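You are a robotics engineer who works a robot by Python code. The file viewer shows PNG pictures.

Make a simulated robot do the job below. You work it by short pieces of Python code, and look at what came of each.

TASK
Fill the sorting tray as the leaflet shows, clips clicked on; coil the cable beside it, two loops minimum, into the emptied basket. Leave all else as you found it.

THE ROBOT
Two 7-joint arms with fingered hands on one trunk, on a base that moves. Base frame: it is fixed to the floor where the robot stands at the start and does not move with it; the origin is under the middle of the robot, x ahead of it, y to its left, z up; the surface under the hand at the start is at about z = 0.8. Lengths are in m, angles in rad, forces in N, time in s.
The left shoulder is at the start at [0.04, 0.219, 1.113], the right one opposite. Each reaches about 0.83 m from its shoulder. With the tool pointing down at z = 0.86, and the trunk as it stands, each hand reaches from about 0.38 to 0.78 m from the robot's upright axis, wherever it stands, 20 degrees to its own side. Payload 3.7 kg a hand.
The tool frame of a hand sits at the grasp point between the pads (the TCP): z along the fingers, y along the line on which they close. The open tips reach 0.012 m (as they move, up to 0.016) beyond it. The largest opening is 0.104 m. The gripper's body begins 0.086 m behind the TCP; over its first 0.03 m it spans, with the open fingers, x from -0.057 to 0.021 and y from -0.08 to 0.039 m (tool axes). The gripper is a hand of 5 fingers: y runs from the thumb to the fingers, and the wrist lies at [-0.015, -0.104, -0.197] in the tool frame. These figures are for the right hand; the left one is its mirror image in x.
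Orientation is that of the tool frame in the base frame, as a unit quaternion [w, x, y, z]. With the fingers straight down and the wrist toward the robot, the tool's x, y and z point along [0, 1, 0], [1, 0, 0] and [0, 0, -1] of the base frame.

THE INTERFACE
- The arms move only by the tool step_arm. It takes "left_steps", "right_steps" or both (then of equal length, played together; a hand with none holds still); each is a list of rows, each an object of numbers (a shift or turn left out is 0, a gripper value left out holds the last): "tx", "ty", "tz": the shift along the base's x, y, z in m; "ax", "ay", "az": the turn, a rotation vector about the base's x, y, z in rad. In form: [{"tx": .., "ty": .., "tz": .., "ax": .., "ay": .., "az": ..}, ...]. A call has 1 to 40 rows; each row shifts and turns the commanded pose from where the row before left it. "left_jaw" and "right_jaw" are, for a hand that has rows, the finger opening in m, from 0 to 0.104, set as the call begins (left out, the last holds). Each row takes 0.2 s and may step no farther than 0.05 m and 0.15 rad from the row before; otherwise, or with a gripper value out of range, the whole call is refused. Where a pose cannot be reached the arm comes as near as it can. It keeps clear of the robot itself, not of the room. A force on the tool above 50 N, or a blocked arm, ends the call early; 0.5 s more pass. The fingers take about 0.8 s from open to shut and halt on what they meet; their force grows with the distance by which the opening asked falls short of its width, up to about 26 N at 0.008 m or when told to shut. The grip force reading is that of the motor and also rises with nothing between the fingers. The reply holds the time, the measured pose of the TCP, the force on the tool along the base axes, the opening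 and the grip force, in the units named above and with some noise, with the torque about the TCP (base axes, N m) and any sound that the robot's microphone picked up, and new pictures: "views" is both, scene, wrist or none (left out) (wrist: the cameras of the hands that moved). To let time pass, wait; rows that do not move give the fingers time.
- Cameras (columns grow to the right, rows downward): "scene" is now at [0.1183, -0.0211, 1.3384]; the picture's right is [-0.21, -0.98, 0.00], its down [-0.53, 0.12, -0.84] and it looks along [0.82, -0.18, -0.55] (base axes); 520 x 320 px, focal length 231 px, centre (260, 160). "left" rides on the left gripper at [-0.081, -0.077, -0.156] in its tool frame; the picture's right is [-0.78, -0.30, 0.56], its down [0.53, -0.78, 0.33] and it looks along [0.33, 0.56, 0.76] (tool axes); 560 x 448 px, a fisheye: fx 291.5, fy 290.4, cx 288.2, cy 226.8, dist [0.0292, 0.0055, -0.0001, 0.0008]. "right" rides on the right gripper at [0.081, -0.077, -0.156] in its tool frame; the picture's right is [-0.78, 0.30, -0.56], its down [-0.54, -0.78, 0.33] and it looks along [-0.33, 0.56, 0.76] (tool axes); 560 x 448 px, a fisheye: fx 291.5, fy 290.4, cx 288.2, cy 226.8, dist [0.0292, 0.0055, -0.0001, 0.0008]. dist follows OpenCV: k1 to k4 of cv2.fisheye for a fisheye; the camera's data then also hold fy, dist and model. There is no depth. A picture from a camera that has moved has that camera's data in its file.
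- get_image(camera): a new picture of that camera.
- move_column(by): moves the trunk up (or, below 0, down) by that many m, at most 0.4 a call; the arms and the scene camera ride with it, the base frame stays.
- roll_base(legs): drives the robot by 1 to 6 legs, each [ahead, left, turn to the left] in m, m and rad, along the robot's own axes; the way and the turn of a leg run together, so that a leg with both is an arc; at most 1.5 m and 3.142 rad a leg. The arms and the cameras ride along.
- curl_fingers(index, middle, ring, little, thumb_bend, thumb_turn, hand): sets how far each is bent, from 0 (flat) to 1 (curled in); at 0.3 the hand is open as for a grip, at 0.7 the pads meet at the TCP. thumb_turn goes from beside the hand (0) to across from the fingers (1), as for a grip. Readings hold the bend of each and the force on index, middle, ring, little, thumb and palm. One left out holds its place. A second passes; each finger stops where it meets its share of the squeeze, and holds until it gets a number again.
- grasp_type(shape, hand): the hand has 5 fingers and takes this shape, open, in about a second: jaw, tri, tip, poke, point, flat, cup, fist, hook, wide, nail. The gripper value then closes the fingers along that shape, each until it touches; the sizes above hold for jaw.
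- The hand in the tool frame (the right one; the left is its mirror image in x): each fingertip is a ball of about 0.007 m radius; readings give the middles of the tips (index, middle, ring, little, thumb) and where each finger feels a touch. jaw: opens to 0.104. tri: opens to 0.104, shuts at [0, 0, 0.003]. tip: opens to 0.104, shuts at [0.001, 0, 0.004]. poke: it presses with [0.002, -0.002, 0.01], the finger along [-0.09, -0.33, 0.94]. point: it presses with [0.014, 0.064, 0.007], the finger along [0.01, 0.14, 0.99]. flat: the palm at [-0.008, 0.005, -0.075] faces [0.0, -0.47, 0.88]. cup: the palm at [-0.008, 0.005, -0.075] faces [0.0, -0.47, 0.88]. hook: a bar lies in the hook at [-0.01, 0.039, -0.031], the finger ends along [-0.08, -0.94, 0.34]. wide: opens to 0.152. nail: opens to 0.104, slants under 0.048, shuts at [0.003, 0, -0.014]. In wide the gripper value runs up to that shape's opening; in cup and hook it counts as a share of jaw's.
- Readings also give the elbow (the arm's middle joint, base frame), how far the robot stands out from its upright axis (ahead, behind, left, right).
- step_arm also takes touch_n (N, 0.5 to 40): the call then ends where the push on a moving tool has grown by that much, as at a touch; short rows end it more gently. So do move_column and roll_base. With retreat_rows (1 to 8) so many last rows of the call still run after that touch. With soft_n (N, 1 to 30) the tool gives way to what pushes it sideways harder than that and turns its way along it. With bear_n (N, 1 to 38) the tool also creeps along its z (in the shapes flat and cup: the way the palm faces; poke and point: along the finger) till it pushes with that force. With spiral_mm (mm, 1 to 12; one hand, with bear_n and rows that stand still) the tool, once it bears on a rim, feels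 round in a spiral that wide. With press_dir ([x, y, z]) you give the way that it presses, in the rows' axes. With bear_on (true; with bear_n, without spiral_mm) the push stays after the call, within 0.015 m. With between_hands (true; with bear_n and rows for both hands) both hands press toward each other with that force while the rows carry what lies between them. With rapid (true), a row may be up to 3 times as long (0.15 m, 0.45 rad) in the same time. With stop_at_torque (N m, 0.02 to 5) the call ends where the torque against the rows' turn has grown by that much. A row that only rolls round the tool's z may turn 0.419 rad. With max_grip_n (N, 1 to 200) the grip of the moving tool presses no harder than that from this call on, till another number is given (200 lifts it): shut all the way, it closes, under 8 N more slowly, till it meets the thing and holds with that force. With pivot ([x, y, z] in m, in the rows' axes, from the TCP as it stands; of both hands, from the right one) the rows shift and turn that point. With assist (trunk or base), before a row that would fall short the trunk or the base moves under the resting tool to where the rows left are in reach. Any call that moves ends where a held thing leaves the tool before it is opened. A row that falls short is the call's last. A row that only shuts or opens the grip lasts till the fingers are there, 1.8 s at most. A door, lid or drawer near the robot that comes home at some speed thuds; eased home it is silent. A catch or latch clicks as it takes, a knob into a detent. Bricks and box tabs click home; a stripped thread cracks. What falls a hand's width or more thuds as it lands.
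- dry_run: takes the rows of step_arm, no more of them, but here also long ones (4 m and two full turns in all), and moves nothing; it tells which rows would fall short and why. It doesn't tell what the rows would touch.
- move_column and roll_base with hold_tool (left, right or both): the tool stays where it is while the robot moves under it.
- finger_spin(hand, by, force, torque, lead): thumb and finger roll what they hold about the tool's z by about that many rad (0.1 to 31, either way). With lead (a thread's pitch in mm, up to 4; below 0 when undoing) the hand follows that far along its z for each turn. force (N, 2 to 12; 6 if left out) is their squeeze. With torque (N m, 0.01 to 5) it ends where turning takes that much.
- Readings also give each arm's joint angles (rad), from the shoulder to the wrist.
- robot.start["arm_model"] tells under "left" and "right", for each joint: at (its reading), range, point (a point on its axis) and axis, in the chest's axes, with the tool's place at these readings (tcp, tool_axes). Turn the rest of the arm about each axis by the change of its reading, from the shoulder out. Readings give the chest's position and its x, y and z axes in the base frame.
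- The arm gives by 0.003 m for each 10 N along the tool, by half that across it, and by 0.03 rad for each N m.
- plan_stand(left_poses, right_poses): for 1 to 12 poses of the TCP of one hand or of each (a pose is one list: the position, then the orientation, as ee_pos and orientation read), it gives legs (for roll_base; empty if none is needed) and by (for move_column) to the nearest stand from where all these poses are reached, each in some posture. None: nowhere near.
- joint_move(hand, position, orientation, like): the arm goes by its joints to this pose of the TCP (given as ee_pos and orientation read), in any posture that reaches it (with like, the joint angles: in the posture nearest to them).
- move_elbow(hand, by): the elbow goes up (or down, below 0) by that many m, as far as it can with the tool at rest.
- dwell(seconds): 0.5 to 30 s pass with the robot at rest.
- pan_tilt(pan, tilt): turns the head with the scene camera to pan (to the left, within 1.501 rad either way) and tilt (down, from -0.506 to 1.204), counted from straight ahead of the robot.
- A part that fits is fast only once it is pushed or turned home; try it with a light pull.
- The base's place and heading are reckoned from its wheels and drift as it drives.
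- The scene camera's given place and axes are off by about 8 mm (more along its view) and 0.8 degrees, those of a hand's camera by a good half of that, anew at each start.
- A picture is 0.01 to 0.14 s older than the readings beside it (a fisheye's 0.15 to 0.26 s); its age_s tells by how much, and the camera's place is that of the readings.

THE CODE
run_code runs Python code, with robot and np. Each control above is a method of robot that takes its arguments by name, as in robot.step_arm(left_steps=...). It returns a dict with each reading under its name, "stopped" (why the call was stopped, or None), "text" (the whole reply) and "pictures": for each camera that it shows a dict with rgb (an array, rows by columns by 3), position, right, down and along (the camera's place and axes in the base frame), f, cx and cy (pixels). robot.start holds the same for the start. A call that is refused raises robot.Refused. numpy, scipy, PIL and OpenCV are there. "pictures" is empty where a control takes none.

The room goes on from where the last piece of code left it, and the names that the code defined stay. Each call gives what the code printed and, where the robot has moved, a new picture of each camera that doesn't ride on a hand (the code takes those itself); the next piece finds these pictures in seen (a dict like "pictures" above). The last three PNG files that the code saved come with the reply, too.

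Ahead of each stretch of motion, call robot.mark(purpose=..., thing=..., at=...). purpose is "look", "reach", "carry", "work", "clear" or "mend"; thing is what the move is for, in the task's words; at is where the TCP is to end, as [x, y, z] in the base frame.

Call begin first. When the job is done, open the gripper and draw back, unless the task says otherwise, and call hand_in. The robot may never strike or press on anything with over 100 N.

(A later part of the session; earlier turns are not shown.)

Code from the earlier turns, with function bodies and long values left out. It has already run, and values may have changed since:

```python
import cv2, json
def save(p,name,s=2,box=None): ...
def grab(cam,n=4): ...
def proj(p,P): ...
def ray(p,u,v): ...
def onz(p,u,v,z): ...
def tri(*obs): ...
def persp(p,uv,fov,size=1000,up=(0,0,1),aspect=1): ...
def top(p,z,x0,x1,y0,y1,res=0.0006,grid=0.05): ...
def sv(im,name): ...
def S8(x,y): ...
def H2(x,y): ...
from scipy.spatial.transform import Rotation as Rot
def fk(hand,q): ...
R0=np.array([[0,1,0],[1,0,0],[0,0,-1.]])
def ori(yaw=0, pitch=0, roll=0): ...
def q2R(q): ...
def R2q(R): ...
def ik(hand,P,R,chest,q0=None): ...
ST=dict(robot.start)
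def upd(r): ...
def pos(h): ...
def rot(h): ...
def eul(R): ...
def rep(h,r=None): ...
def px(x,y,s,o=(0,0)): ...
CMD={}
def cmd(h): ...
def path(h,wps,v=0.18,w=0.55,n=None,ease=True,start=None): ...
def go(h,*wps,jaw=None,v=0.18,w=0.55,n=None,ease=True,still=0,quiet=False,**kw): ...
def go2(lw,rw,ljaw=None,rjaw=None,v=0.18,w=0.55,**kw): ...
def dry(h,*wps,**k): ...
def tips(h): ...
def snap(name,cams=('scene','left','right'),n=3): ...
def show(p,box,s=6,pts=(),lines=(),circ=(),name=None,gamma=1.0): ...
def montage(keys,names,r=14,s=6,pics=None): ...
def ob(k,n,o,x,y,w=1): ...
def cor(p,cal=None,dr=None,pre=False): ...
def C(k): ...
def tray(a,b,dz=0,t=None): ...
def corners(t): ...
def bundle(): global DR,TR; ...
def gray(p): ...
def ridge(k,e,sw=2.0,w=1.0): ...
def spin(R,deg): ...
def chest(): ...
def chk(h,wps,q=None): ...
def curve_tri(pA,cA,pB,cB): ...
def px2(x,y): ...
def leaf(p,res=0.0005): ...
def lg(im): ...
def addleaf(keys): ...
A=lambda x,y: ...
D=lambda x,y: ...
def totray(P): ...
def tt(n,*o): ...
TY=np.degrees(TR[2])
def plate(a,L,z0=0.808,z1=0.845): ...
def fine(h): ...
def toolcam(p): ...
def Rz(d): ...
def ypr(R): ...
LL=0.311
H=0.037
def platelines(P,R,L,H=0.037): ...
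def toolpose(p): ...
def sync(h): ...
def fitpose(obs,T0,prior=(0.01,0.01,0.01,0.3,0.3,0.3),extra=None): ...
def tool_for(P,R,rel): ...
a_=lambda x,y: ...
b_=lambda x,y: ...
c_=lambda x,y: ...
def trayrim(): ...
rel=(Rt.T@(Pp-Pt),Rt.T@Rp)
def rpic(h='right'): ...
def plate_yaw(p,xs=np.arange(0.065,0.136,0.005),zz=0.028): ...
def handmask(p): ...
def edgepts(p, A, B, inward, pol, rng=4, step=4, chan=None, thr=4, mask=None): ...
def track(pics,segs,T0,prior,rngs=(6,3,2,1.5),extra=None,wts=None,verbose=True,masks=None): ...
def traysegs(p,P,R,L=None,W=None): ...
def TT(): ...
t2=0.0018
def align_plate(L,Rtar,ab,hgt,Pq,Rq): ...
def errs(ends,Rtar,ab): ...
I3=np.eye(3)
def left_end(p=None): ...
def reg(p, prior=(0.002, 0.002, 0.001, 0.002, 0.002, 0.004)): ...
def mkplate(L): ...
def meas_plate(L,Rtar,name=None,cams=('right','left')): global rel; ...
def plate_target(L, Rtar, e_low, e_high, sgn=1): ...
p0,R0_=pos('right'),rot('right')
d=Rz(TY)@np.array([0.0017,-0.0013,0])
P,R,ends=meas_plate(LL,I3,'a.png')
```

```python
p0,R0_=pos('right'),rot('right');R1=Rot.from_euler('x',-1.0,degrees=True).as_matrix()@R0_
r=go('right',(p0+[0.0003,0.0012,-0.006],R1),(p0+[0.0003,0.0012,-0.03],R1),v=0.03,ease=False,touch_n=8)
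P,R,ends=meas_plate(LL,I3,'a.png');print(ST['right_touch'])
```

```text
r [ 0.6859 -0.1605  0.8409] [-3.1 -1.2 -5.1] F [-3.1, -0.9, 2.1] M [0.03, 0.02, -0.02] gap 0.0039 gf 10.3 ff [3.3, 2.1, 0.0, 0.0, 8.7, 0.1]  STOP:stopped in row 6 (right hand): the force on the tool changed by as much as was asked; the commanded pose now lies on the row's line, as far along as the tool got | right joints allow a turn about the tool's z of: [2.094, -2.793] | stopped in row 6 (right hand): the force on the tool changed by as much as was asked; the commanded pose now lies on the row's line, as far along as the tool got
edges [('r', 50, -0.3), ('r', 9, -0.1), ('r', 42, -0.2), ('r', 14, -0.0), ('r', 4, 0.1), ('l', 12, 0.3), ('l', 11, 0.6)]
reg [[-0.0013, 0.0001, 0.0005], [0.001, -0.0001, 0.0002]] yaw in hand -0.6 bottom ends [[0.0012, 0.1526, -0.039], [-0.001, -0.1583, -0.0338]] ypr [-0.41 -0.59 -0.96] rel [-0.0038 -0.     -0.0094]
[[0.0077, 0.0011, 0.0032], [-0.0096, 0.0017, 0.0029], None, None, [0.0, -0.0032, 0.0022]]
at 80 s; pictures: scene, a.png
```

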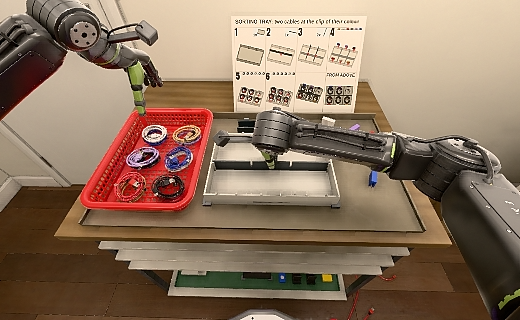

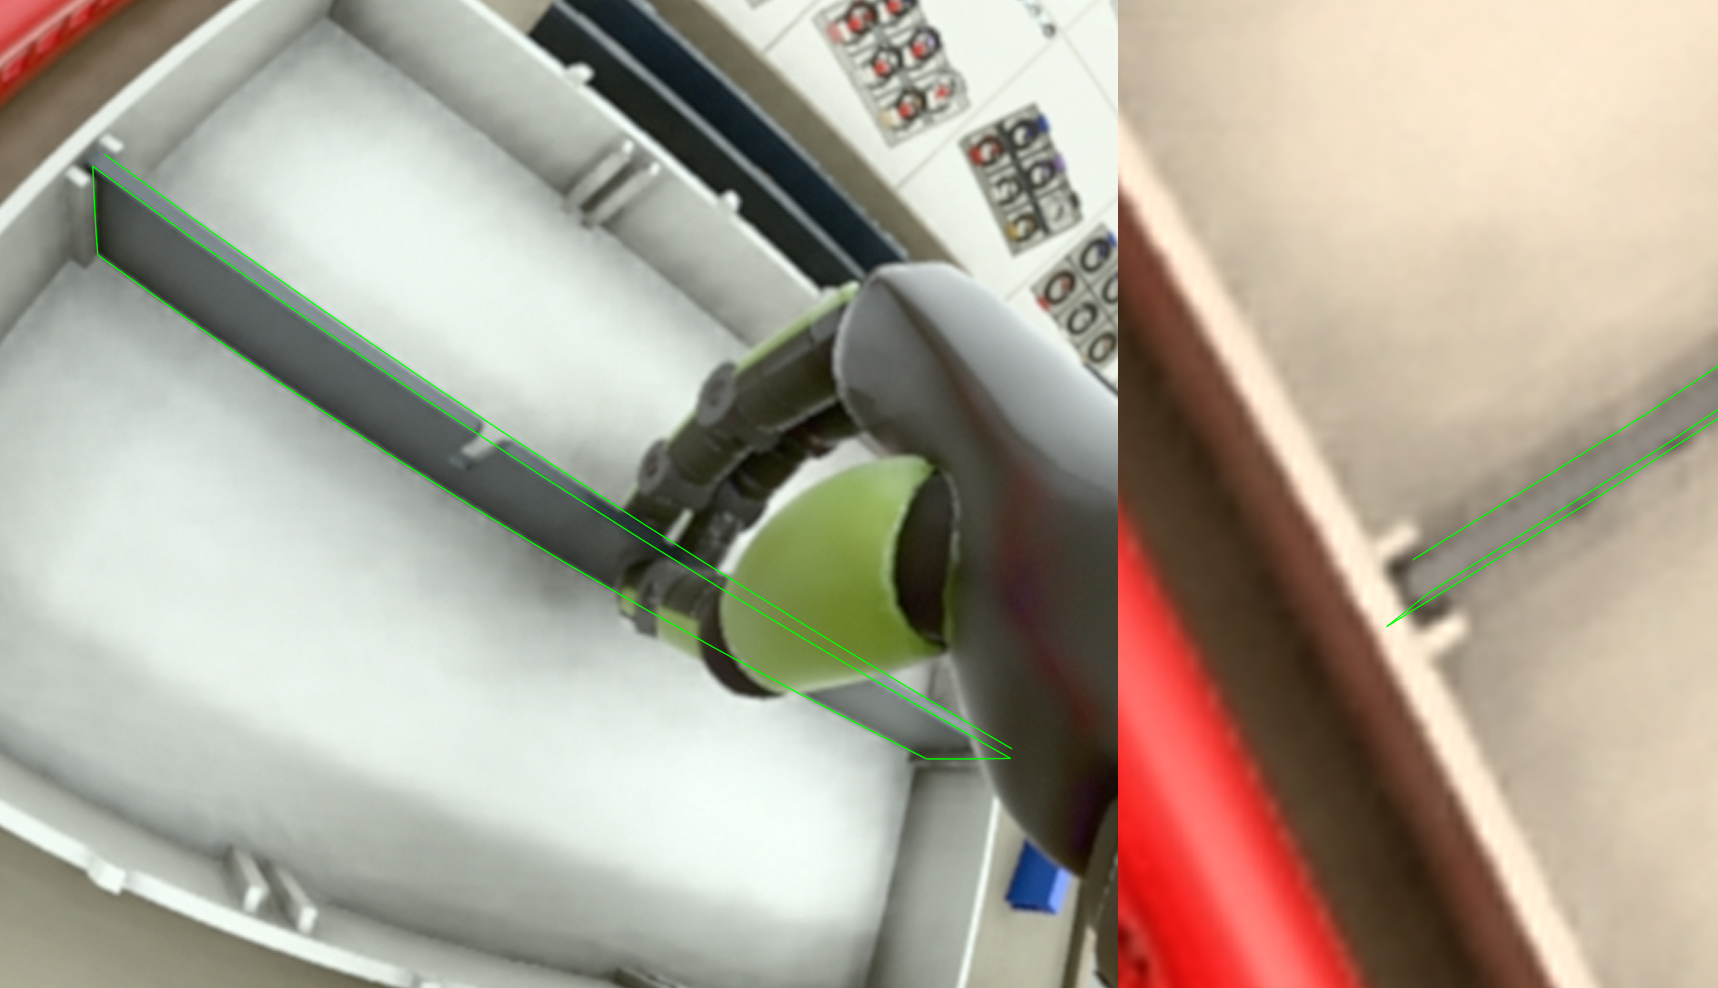

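```python
z0=pos('right')[2]
r=go('right',pos('right')+[-0.001,0,-0.007],jaw=0.0,max_grip_n=200,n=3,touch_n=14)
print(r['text'].split('head pan')[1],ST['right_touch'])
P,R,ends=meas_plate(LL,I3)
```

```text
r [ 0.6848 -0.1586  0.8404] [-3.  -0.9 -4.8] F [-3.0, 0.9, 11.3] M [-0.02, -0.02, 0.04] gap 0.004 gf 25.8 ff [11.7, 10.6, 0.0, 0.0, 24.9, 0.0]  | right joints allow a turn about the tool's z of: [2.094, -2.793]
, tilt: [0.002, 0.86] [[0.0059, 0.0015, 0.0027], [-0.0117, 0.0017, 0.002], None, None, [-0.0008, -0.0023, 0.0017]]
edges [('r', 50, -0.2), ('r', 9, -0.0), ('r', 42, -0.2), ('r', 13, 0.1), ('r', 3, 0.1), ('l', 14, 0.2), ('l', 11, 0.5)]
reg [[-0.0, 0.0002, 0.0005], [0.0002, 0.0008, 0.0001]] yaw in hand -0.7 bottom ends [[0.0019, 0.1532, -0.0408], [-0.0015, -0.1577, -0.0328]] ypr [-0.62 -0.39 -1.49] rel [-0.0032  0.0001 -0.0098]
at 80 s; pictures: scene
```

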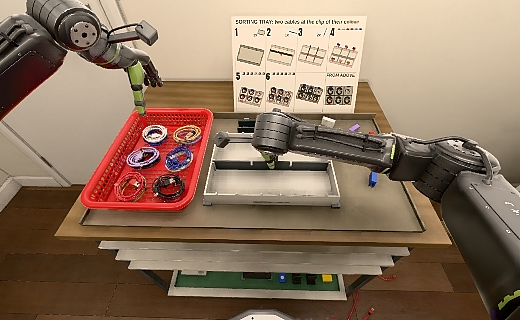

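```python
robot.mark(purpose='clear',thing='long divider',at=[0.69,-0.16,0.89])
p0=pos('right')
r=go('right',p0+[0,0,0.003],jaw=0.012,n=2,quiet=True)
G=tray(0.1705,0.0)
robot.mark(purpose='reach',thing='short divider',at=[G[0],G[1],0.84])
CMD.pop('left',None)
r=go2([((0.70,0.10,0.96),ori(-60,0))],[((0.69,-0.16,0.885),ori(TY,-2)),((0.80,-0.163,0.895),ori(TY,-6)),((G[0],G[1],0.866),ori(TY,-7))],w=0.6)
s,l,rr=snap('22',n=3);tp=tips('right');print(ST['right_fingertips']);circ=[(tp[i],0.006) for i in (0,1,4)]
LN=[plate(0.169,0.204,z1=0.845),plate(0.137,0.204,z1=0.845),plate(0,0.311,0.8115,0.8485)]
show(C('22r'),(40,100,420,448),3.5,circ=circ,lines=LN,name='a.png',gamma=0.7)
show(C('22l'),(230,0,560,380),3.5,circ=circ,lines=LN+trayrim(),name='b.png',gamma=0.8)
```

```text
l [0.699  0.0984 0.9606] [-60.    0.2   0.3] F [-0.8, -0.3, 0.7] M [0.01, -0.02, 0.0] gap 0.1035 gf 0.0 ff [0.0, 0.0, 0.1, 0.0, 0.0, 0.1] 
r [ 0.853  -0.1647  0.8673] [-1.6 -7.2 -0.2] F [-0.1, -0.1, -1.0] M [-0.01, -0.01, 0.0] gap 0.0117 gf 0.0 ff [0.0, 0.1, 0.0, 0.1, 0.0, 0.0]  | left joints allow a turn about the tool's z of: [2.269, -3.665] | right joints allow a turn about the tool's z of: [0.524, -0.873]
[[0.0089, 0.0132, 0.005], [-0.0097, 0.0132, 0.0044], [-0.025, -0.0075, -0.0555], [-0.0368, -0.0089, -0.0624], [0.0, -0.0141, 0.0025]]
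at 84 s; pictures: scene, a.png, b.png
```

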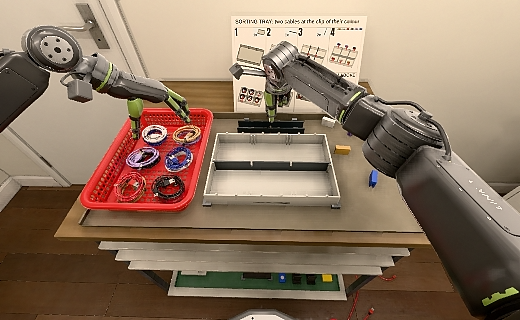

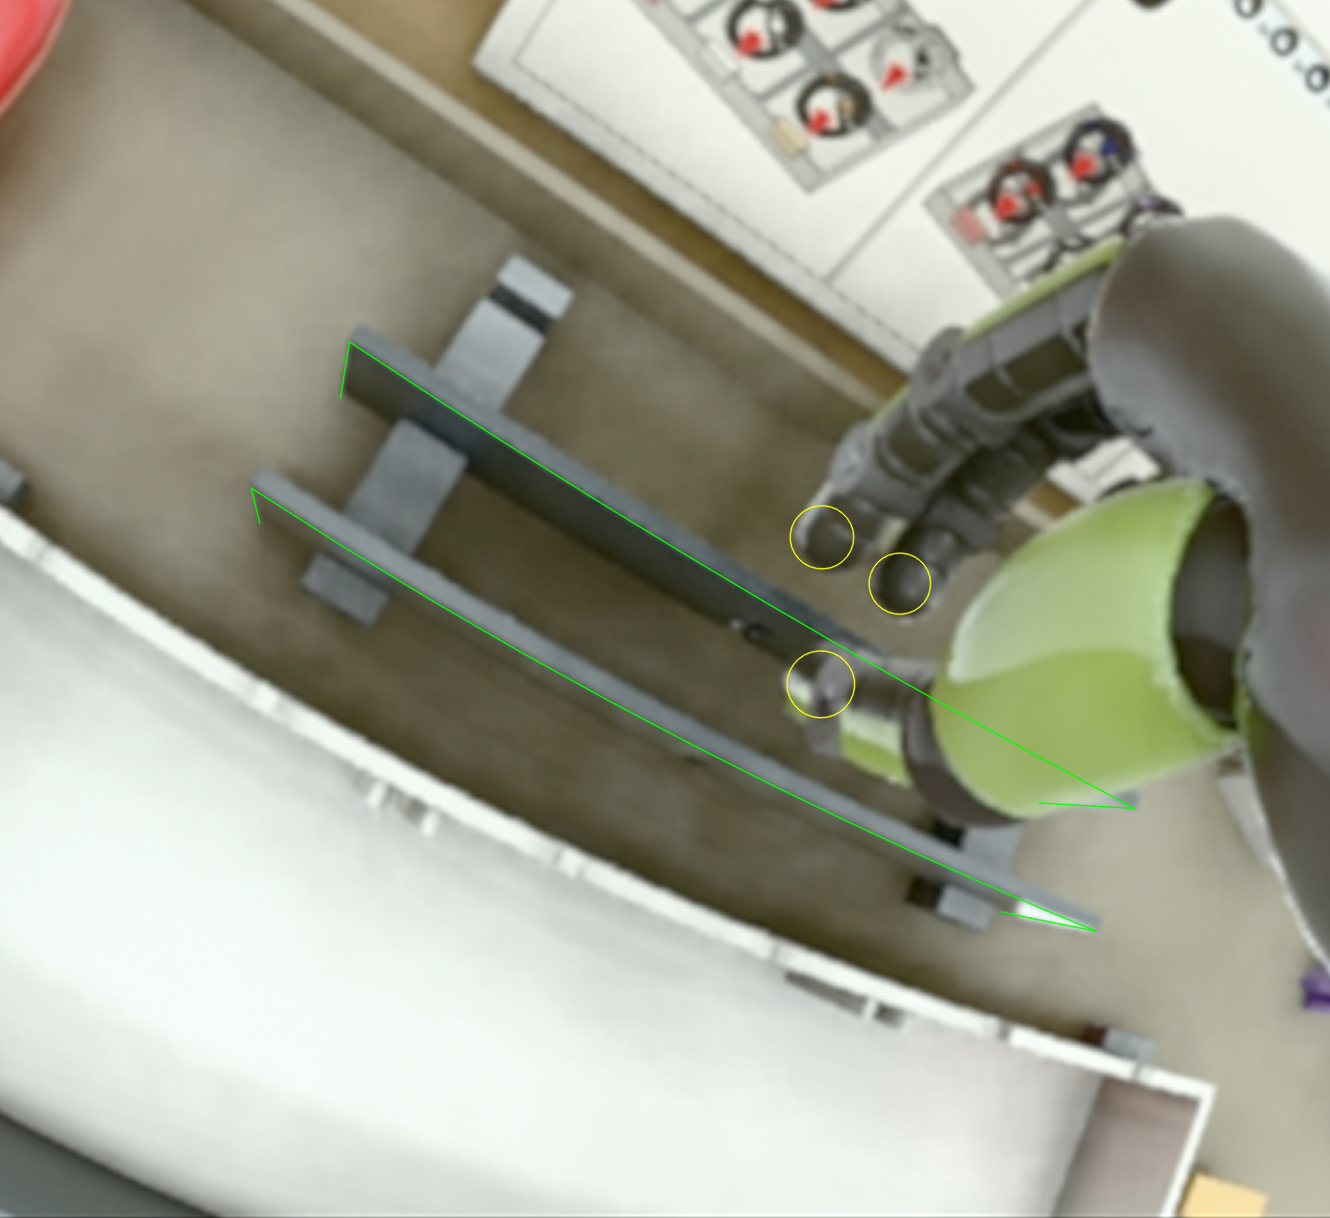

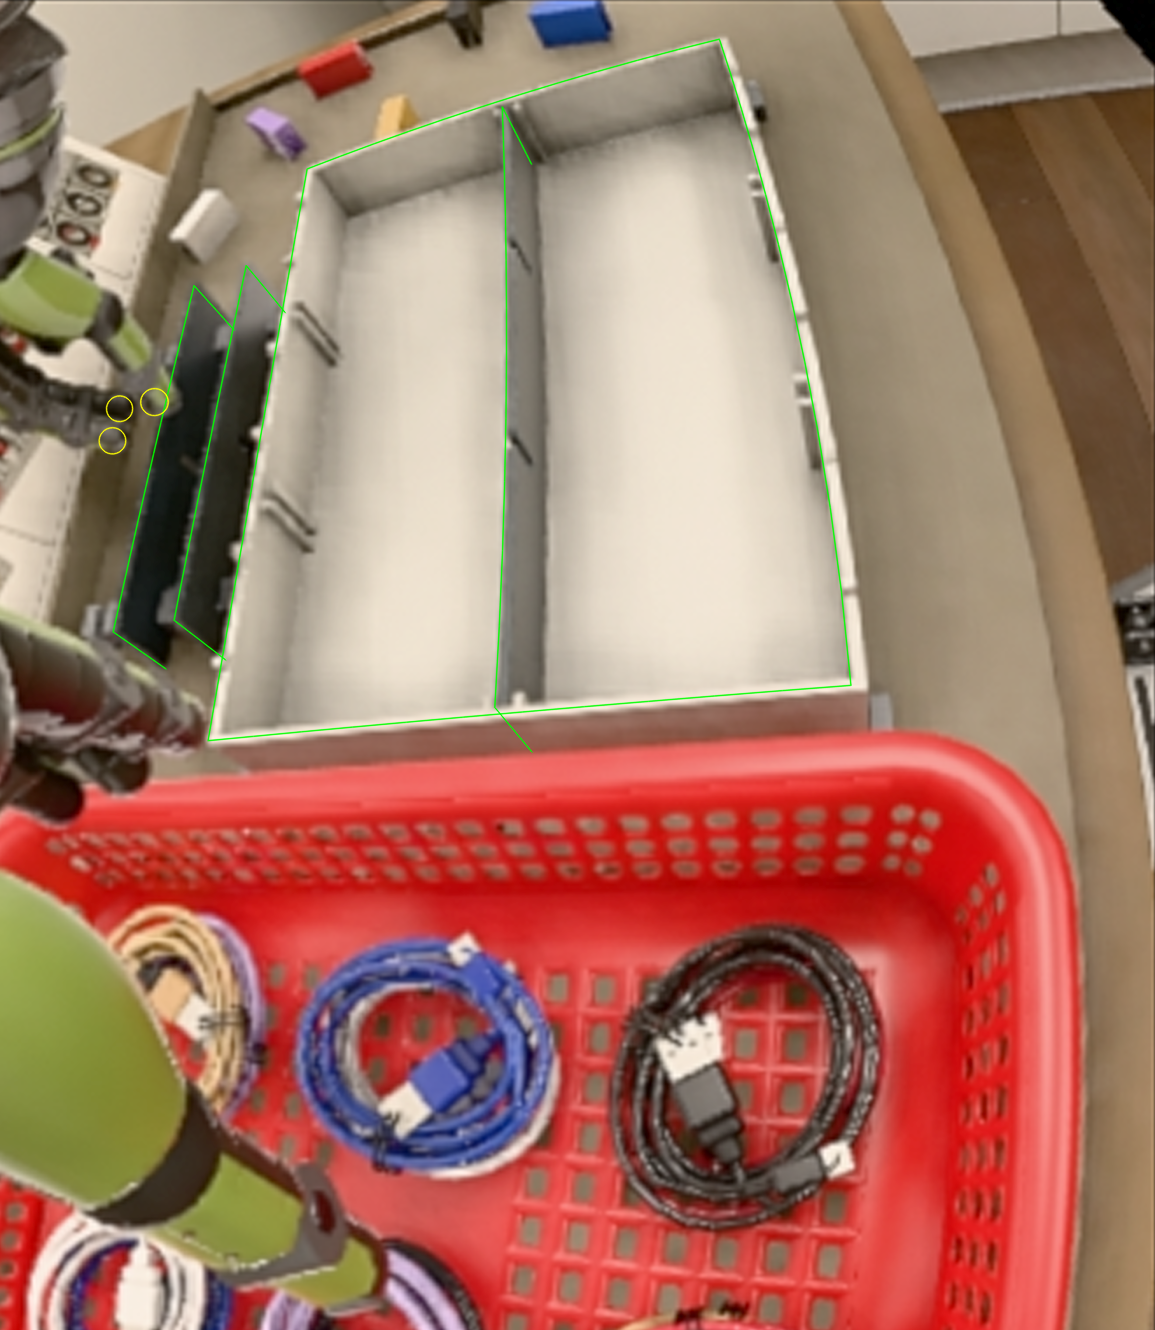

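```python
sync('right');G=tray(0.171,0.0)
r=go('right',((G[0],G[1],0.8545),ori(TY,-7)),n=2,quiet=True)
r=go('right',((G[0],G[1],0.8395),ori(TY,-7)),v=0.03,ease=False,touch_n=3);print(totray(pos('right')),ST.get('right_touch'))
r=go('right',jaw=0.0,still=1,max_grip_n=12);print(ST.get('right_touch'))
rr,=snap('23',('right',),n=1);save(rr,'a.png',2)
```

```text
r [ 0.8582 -0.1659  0.839 ] [-2.  -7.4  0.3] F [-0.1, -0.1, 0.0] M [0.0, 0.03, -0.03] gap 0.0117 gf 0.0 ff [0.1, 0.0, 0.0, 0.1, 0.0, 0.0]  | right joints allow a turn about the tool's z of: [0.349, -0.698]
[ 0.1736 -0.001  -0.0112] [[0.0059, 0.0015, 0.0027], [-0.0117, 0.0017, 0.002], None, None, [-0.0008, -0.0023, 0.0017]]
r [ 0.857  -0.1641  0.8397] [-2.  -7.4  0.3] F [-3.6, -0.5, 0.4] M [0.04, 0.0, 0.01] gap 0.0 gf 11.9 ff [4.4, 4.9, 0.0, 0.1, 12.6, 0.1]  | right joints allow a turn about the tool's z of: [0.349, -0.698]
[[0.008, 0.001, 0.004], [-0.0087, 0.0013, 0.0031], None, None, [0.0001, -0.0016, 0.0019]]
at 87 s; pictures: scene, a.png
```

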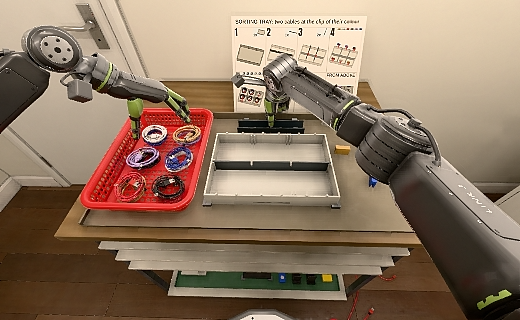

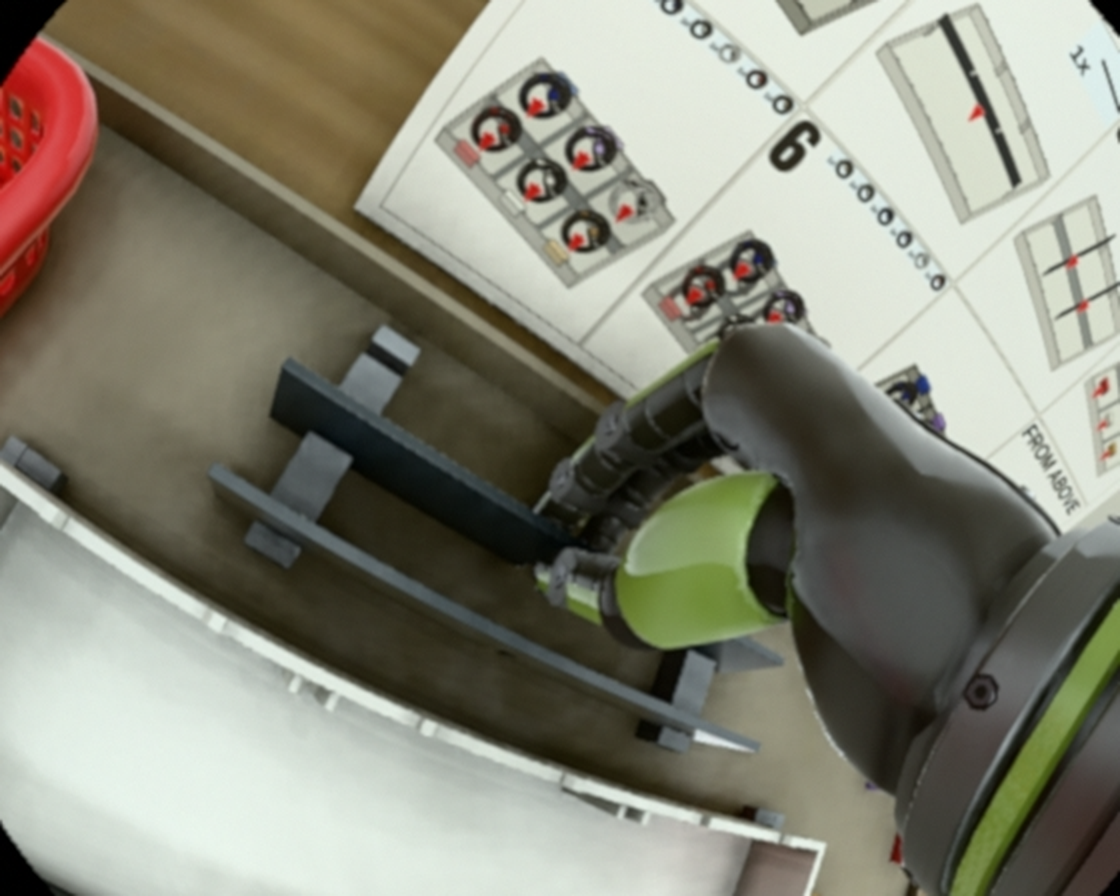

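```python
LS=0.205
G=tray(0,0.0525);robot.mark(purpose='carry',thing='short divider',at=[G[0],G[1],0.89])
p0=pos('right')
W=[(p0+[-0.0015,0,0.012],ori(TY,-7)),(p0+[-0.002,0,0.04],ori(TY,-6)),((0.80,-0.15,0.905),ori(TY+25,-2)),((0.715,-0.115,0.903),ori(TY+75,0)),((G[0],G[1],0.889),ori(TY+90,0))]
rows,_=path('right',W,v=0.12,w=0.6);d=robot.dry_run(right_steps=rows);print(d['text'][:100])
if 'every row' in d['text']:
    r=go('right',*W,v=0.12,w=0.6)
    s,l,rr=snap('24',n=2);print(ST['right_touch'],ST['right_elbow'])
    Pt,Rt=sync('right');rel=(np.array([0,0,-0.0055]),R0.T@np.eye(3));P,R=Pt+Rt@rel[0],Rt@rel[1]
    show(C('24r'),(40,80,460,448),3.2,lines=platelines(P,R,LS),name='a.png',gamma=0.8)
    show(C('24l'),(280,0,520,260),5,lines=platelines(P,R,LS),name='b.png',gamma=0.8)
    show(C('24s'),(190,110,360,220),8,lines=platelines(P,R,LS),name='c.png')
```

```text
every row is in reach
right fingertips at the last pose, as now bent (base frame): [[0.681, -0.101, 
r [ 0.6907 -0.1083  0.8884] [88.3 -0.2  0.3] F [-0.5, -0.6, -0.8] M [-0.02, 0.02, 0.0] gap 0.0 gf 11.5 ff [5.6, 5.7, 0.0, 0.1, 11.4, 0.0]  | right joints allow a turn about the tool's z of: [3.491, -1.047]
[[0.0086, 0.0018, 0.0036], [-0.0076, 0.002, 0.0026], None, None, [-0.0001, -0.002, 0.0035]] [0.5144, -0.4331, 1.0266]
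at 90 s; pictures: scene, a.png, b.png, c.png
```

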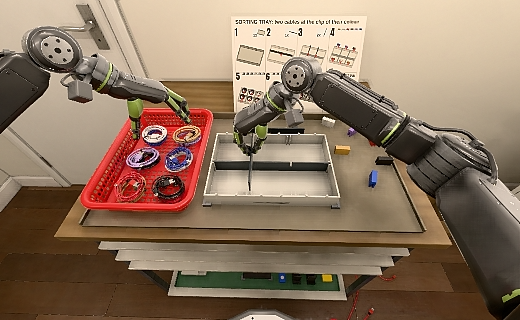

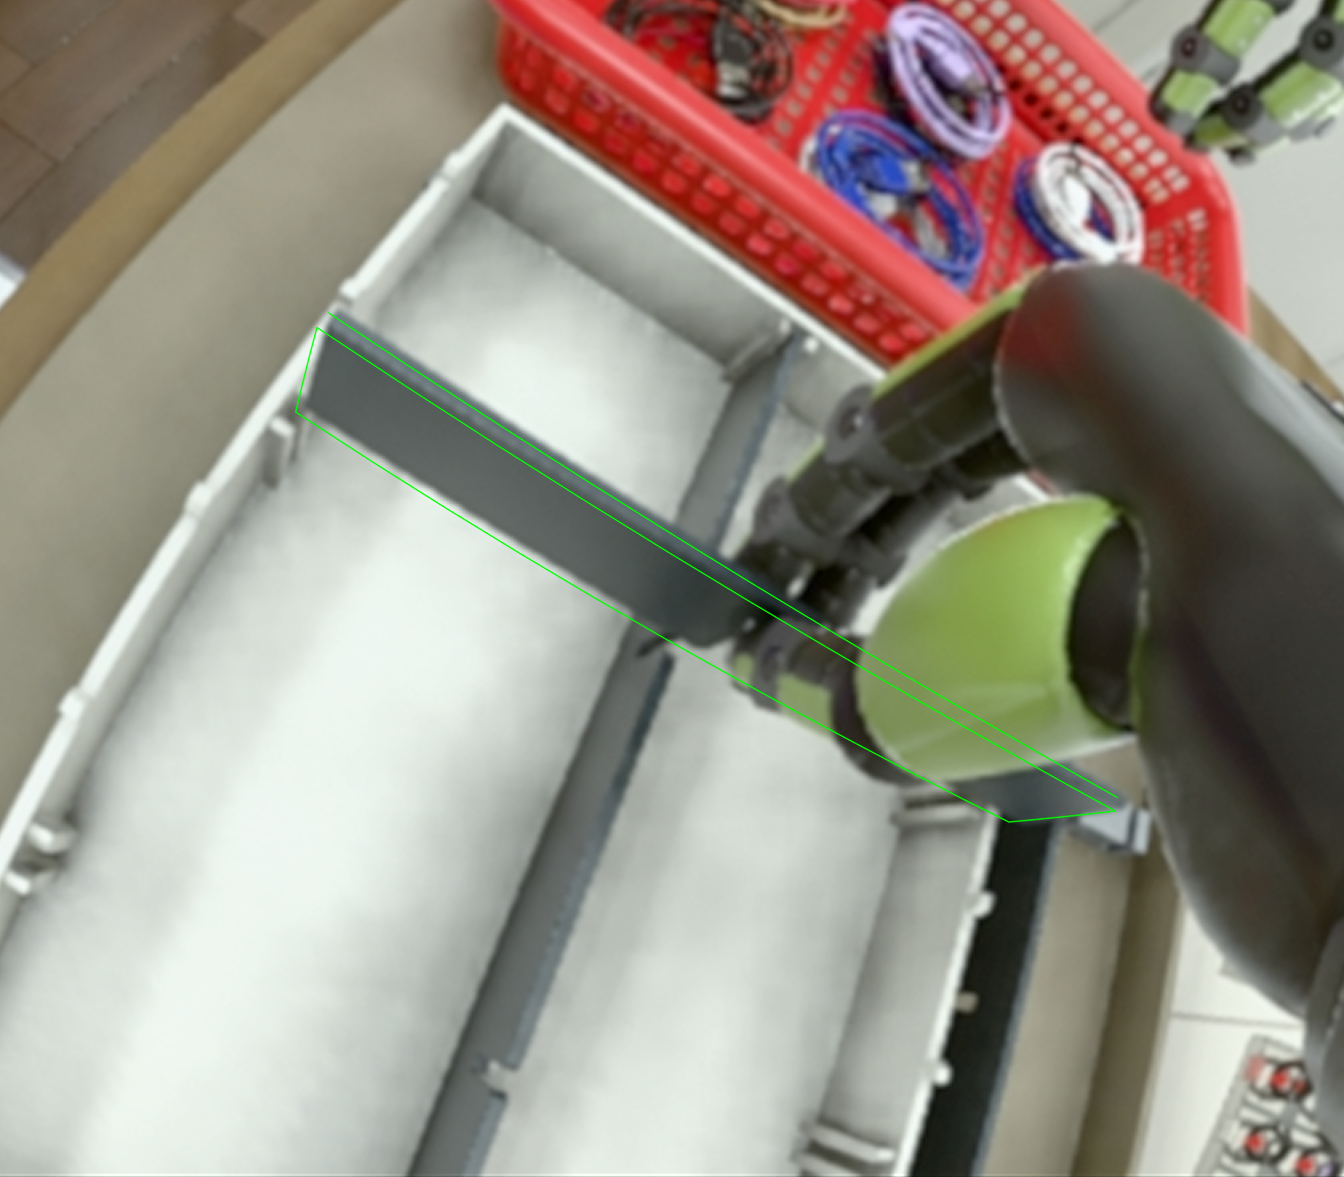

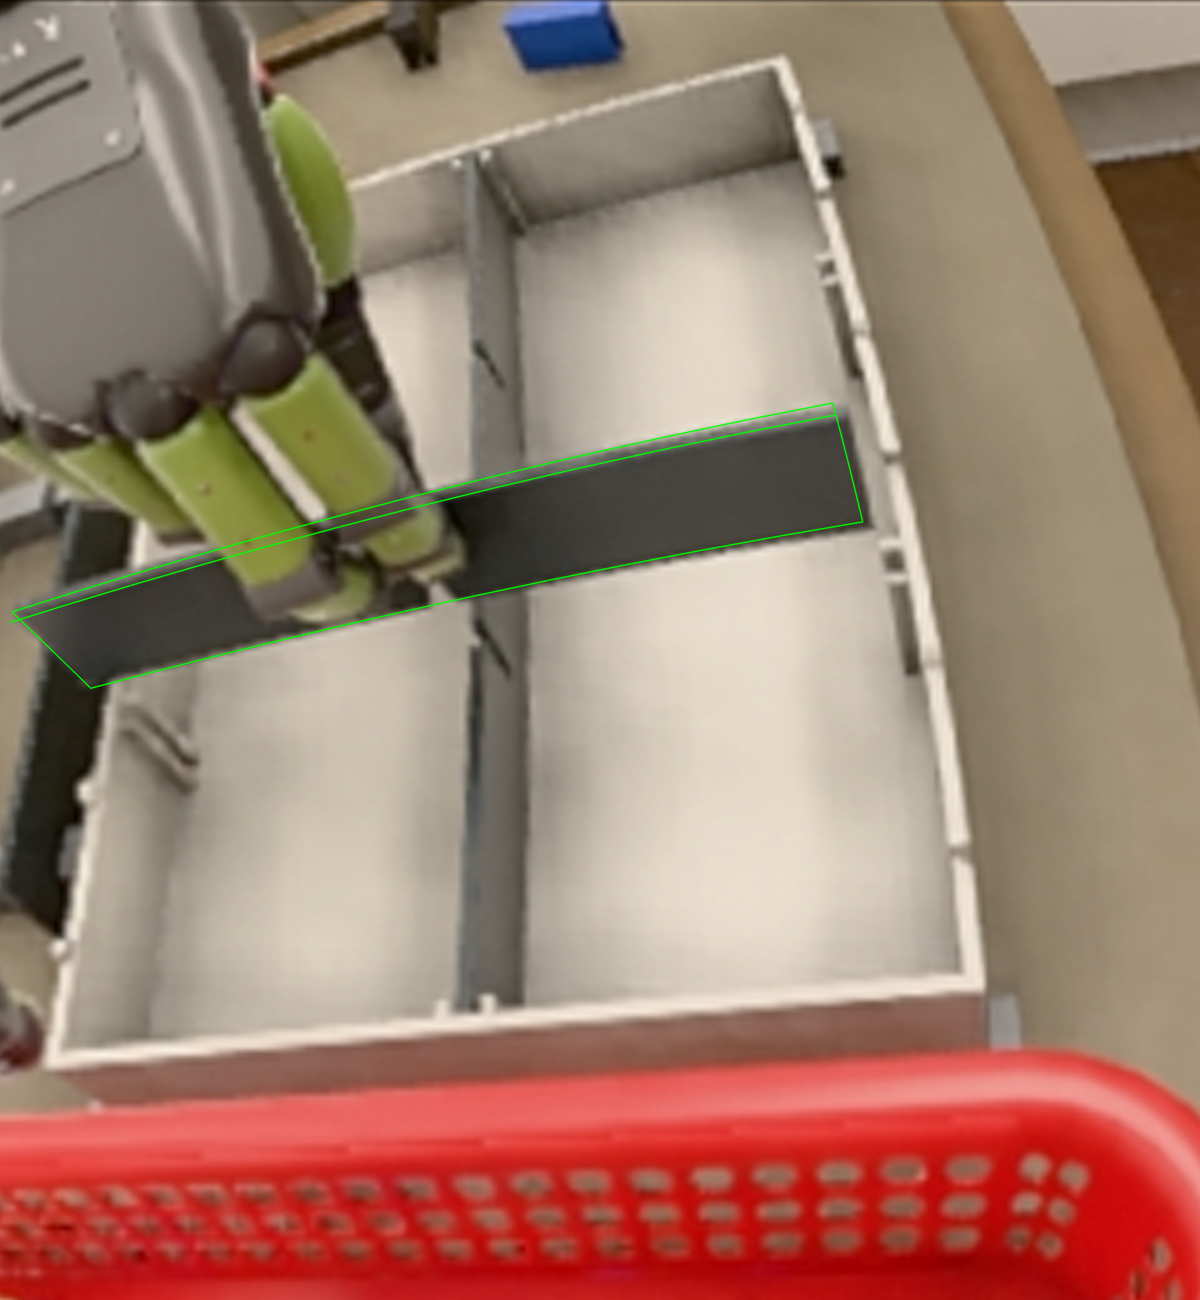

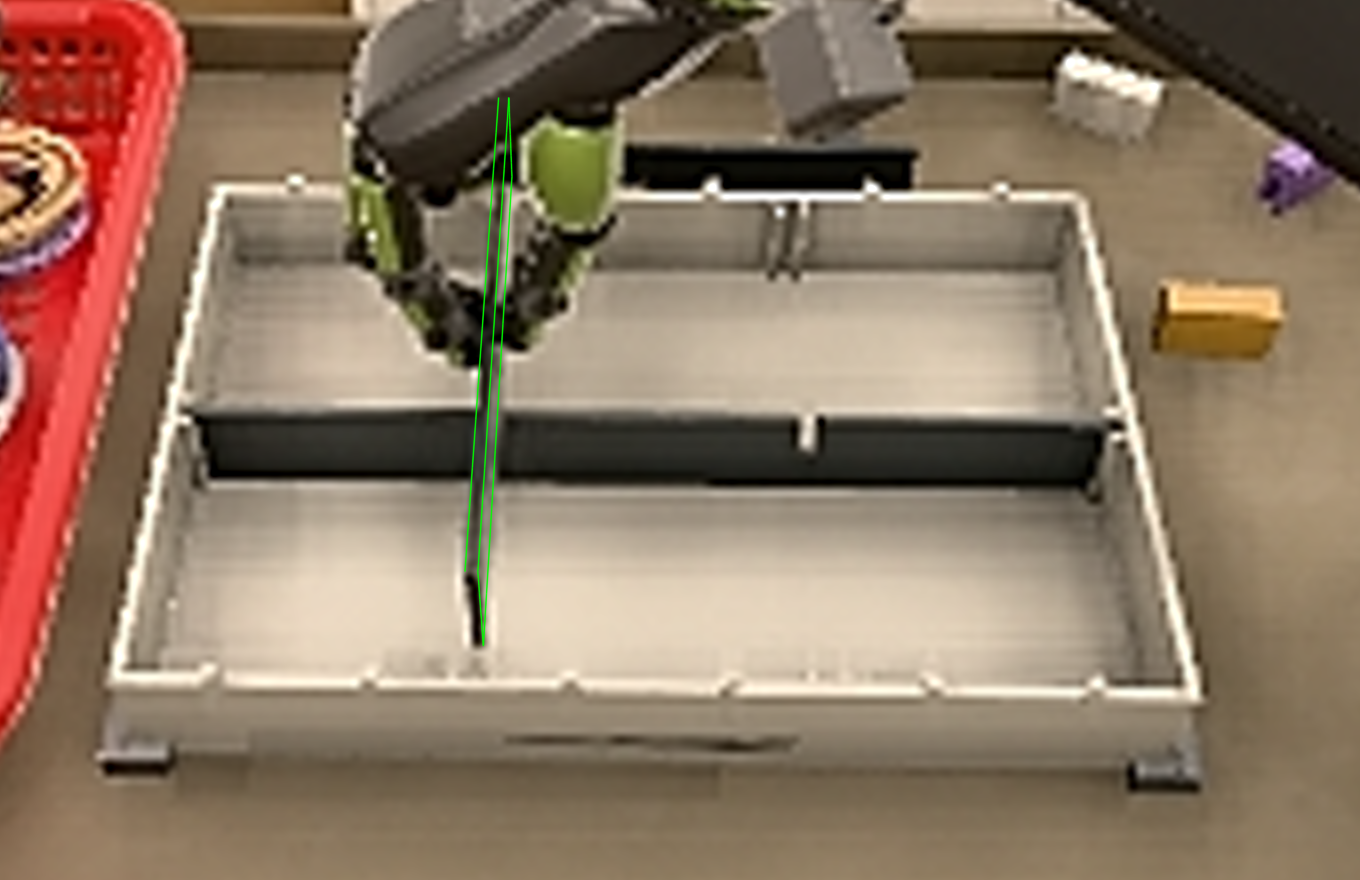

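```python
def mkplate(L):
    def segs(p,P,R):
        c=R.T@(p['position']-P);S=[];sx=np.sign(c[0])
        lo=0.045 if p['cam']=='left' else 0.03
        S+=[((sx*t2,L/2-.003,-H),(sx*t2,0.02,-H),(0,0,1),-1,3),((sx*t2,-L/2+.003,-H),(sx*t2,-lo,-H),(0,0,1),-1,3)]
        S+=[((-sx*t2,L/2-.003,0),(-sx*t2,0.03,0),(sx,0,0),-1,3),((-sx*t2,-L/2+.003,0),(-sx*t2,-0.06,0),(sx,0,0),-1,3)]
        for e in(1,-1):
            xx=-sx*t2 if e*c[1]>L/2 else sx*t2
            S+=[((xx,e*L/2,-0.002),(xx,e*L/2,-H+0.002),(0,-e,0),-1,2)]
        return S
    return segs
def meas_plate(L,Rtar,name=None,cams=('right','left')):
    global rel
    raw=rpic('right');ps=[reg(cor(raw))]+[reg(cor(rpic(c))) for c in cams[1:]];Pt,Rt=sync('right')
    ya,yo,_=plate_yaw(raw,xs=np.arange(0.035,L/2-0.01,0.004))
    P=Pt+Rt@rel[0];cur=np.degrees(np.arctan2(-(rel[1][:,1])[1],(rel[1][:,1])[0]));R=Rt@Rot.from_euler('z',-(ya-cur),degrees=True).as_matrix()@rel[1]
    cm=Pt+Rt@np.array([0,np.mean([t[1] for t in ST['right_touch'][:2] if t])/2+ST['right_touch'][4][1]/2,0.002])
    P,R=track(ps,mkplate(L),(P,R),(0.003,0.003,0.002,0.05,0.05,0.05),rngs=(6,4,2,1.5),extra=lambda P,R:[(cm-P)@R[:,0]/0.0015])
    rel=(Rt.T@(P-Pt),Rt.T@R);Pq,Rq=TT()
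    ends=[Rq.T@(P+R@np.array([0,e*L/2,-H])-Pq) for e in(1,-1)]
    print('reg',[p['regoff'].tolist() for p in ps],'yaw in hand',ya,'bottom ends',np.round(ends,4).tolist(),'ypr',ypr(Rtar.T@Rq.T@R),'rel',np.round(rel[0],4))
    if name:
        a=show(ps[0],(100,140,430,400),3,lines=platelines(P,R,L),gamma=0.8)
        u,v=proj(ps[1],P).astype(int);b=show(ps[1],(u-95,v-70,u+105,v+86),5,lines=platelines(P,R,L),gamma=0.9);b=cv2.resize(b,(1000,a.shape[0]));a=np.hstack([a,b])
        sv(a,name)
    return P,R,ends
R90=Rz(90)
P,R,ends=meas_plate(LS,R90,'a.png')
p=reg(C('22l'));q=reg(C('24r'));q2=reg(C('24l'))
print('notches of the long one',totray(onz(q,*px(507,1080,3.2,(40,80)),0.8485)),totray(onz(q2,*px(477,630,5,(280,0)),0.8485)))
```

```text
edges [('r', 38, -0.3), ('r', 40, -0.3), ('r', 2, -0.3), ('r', 12, -0.2), ('r', 7, -0.1), ('l', 22, -0.9), ('l', 11, -0.1), ('l', 20, -0.5), ('l', 1, -1.0), ('l', 10, 0.7), ('l', 4, 0.3)]
reg [[0.0016, 0.0018, 0.0001], [-0.0014, 0.0007, -0.0003]] yaw in hand -0.0 bottom ends [[-0.0976, 0.052, 0.0084], [0.1074, 0.0486, 0.0092]] ypr [-0.97  0.42 -0.22] rel [ 0.0004 -0.001  -0.0072]
notches of the long one [ 0.0005 -0.0529 -0.0017] [ 0.0002  0.0521 -0.0017]
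at 90 s; pictures: a.png
```

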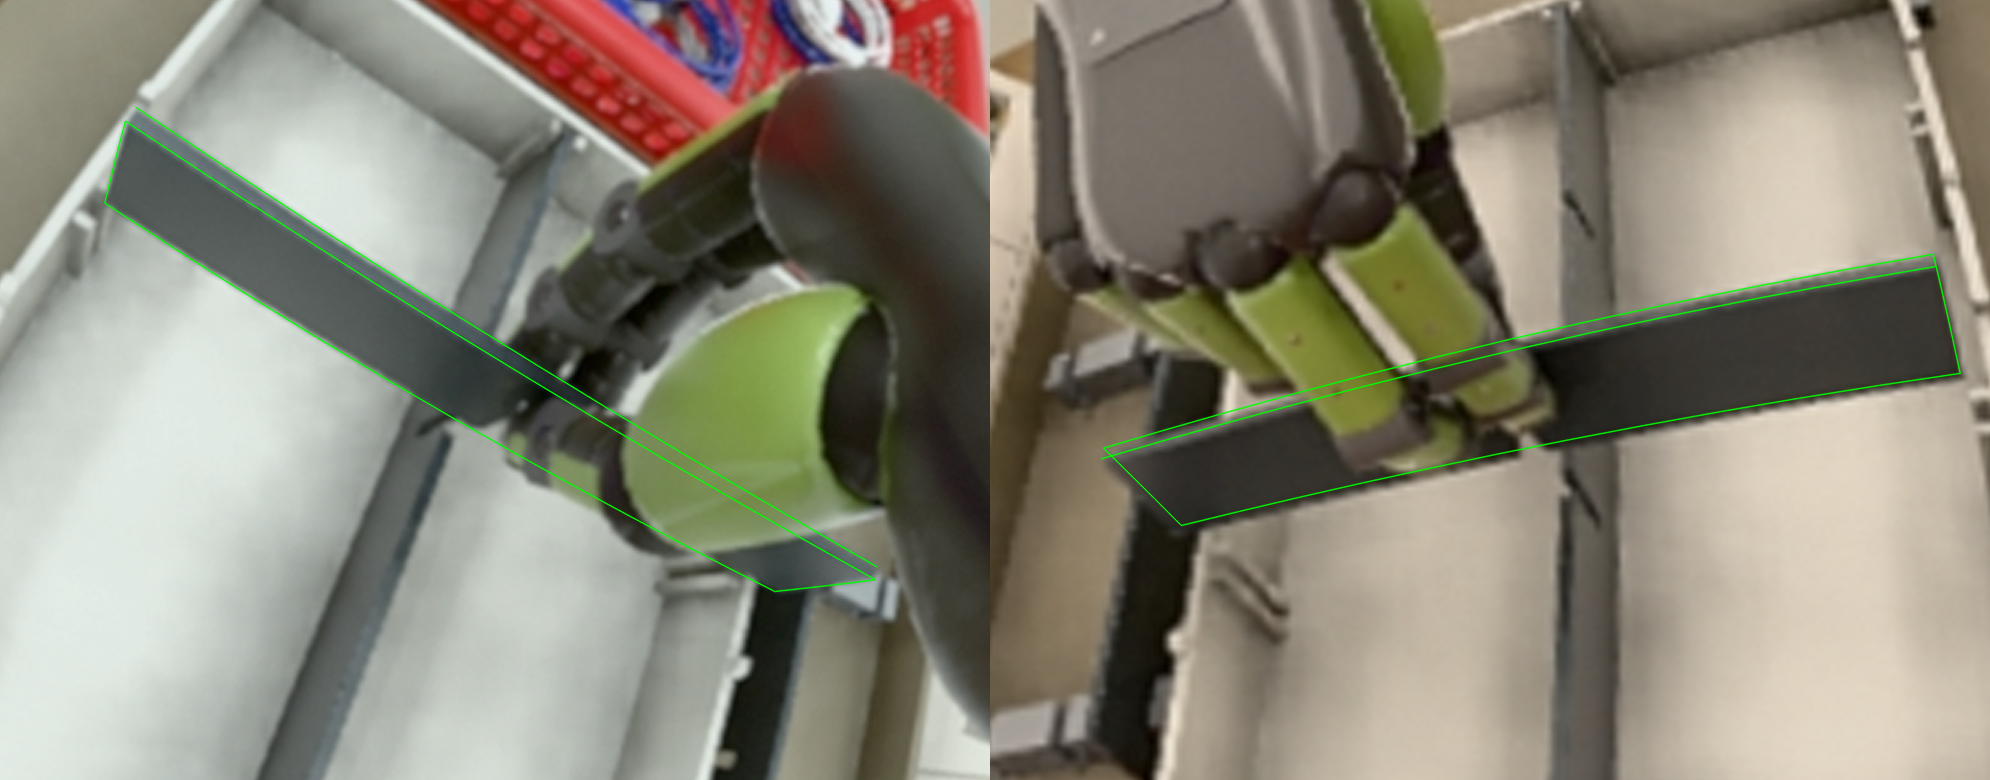

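```python
robot.mark(purpose='work',thing='short divider into its guides',at=[G[0],G[1],0.842])
r=go('right',plate_target(LS,R90,(-0.1025,0.052,0.002),(0.1025,0.0515,0.003)),n=2,quiet=True)
P,R,ends=meas_plate(LS,R90,'a.png')
rr=cor(rpic());s=grab('scene',2);s['cam']='scene'
sv(np.hstack([show(rr,(100,160,170,240),9,gamma=0.9),show(rr,(300,290,370,370),9,gamma=0.8),show(s,(235,170,265,205),20.57)[:720]]),'b.png')
```

```text
edges [('r', 39, -0.4), ('r', 40, -0.3), ('r', 2, -0.4), ('r', 12, -0.2), ('r', 5, -0.3), ('l', 22, -0.9), ('l', 12, -0.5), ('l', 21, -0.5), ('l', 4, -1.2), ('l', 10, 0.3), ('l', 3, 1.0)]
reg [[0.0007, 0.003, -0.0003], [-0.0013, 0.0009, -0.0004]] yaw in hand -0.0 bottom ends [[-0.1035, 0.0504, 0.0026], [0.1015, 0.0517, 0.0035]] ypr [ 0.34  0.22 -0.25] rel [-0.0003 -0.0022 -0.0081]
Traceback (most recent call last):
  File "code61", line 6, in <module>
    sv(np.hstack([show(rr,(100,160,170,240),9,gamma=0.9),show(rr,(300,290,370,370),9,gamma=0.8),show(s,(235,170,265,205),20.57)[:720]]),'b.png')
       ~~~~~~~~~^^^^^^^^^^^^^^^^^^^^^^^^^^^^^^^^^^^^^^^^^^^^^^^^^^^^^^^^^^^^^^^^^^^^^^^^^^^^^^^^^^^^^^^^^^^^^^^^^^^^^^^^^^^^^^^^^^^^^^^
ValueError: all the input array dimensions except for the concatenation axis must match exactly, but along dimension 0, the array at index 0 has size 720 and the array at index 2 has size 719
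at 91 s; pictures: scene, a.png
```

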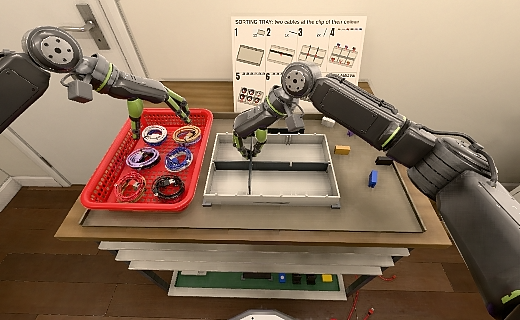

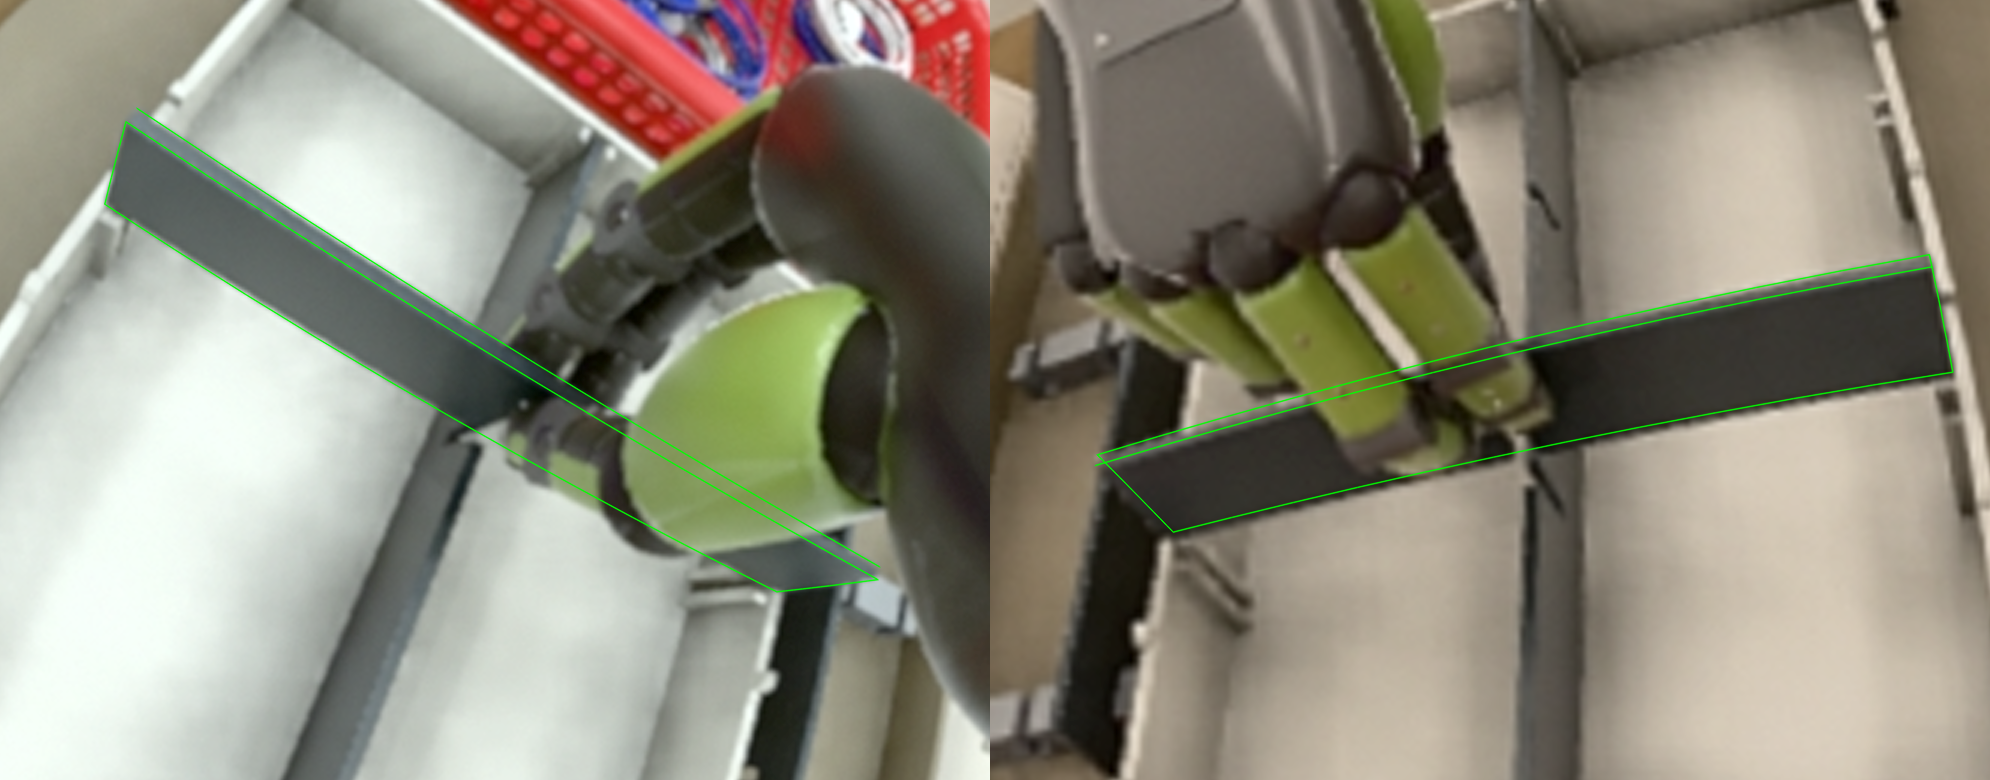

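```python
p0=pos('right');d=Rz(TY)@np.array([0.0008,0.001,0])
r=go('right',p0+d+[0,0,-0.002],p0+d+[0,0,-0.016],n=3,ease=False,touch_n=3)
P,R,ends=meas_plate(LS,R90,'a.png')
rr=cor(rpic());sv(np.hstack([show(rr,(100,160,170,240),9,gamma=0.9),show(rr,(300,290,370,370),9,gamma=0.8)]),'b.png')
```

```text
r [ 0.6837 -0.106   0.8654] [89.   0.3  0. ] F [0.6, -0.2, 0.3] M [0.0, 0.07, -0.03] gap 0.0 gf 12.1 ff [6.2, 5.0, 0.0, 0.0, 11.1, 0.0]  | right joints allow a turn about the tool's z of: [3.491, -1.222]
edges [('r', 38, -0.2), ('r', 42, -0.1), ('r', 13, -0.2), ('r', 10, 0.8), ('l', 16, -0.5), ('l', 18, -0.5), ('l', 2, 0.0), ('l', 10, 0.2)]
reg [[0.003, 0.0008, 0.0002], [-0.0016, 0.0007, -0.0004]] yaw in hand -3.5 bottom ends [[-0.107, 0.0539, -0.0009], [0.0971, 0.0501, -0.0203]] ypr [-1.03  0.27  5.45] rel [ 0.0009 -0.0019 -0.0099]
at 92 s; pictures: scene, a.png, b.png
```

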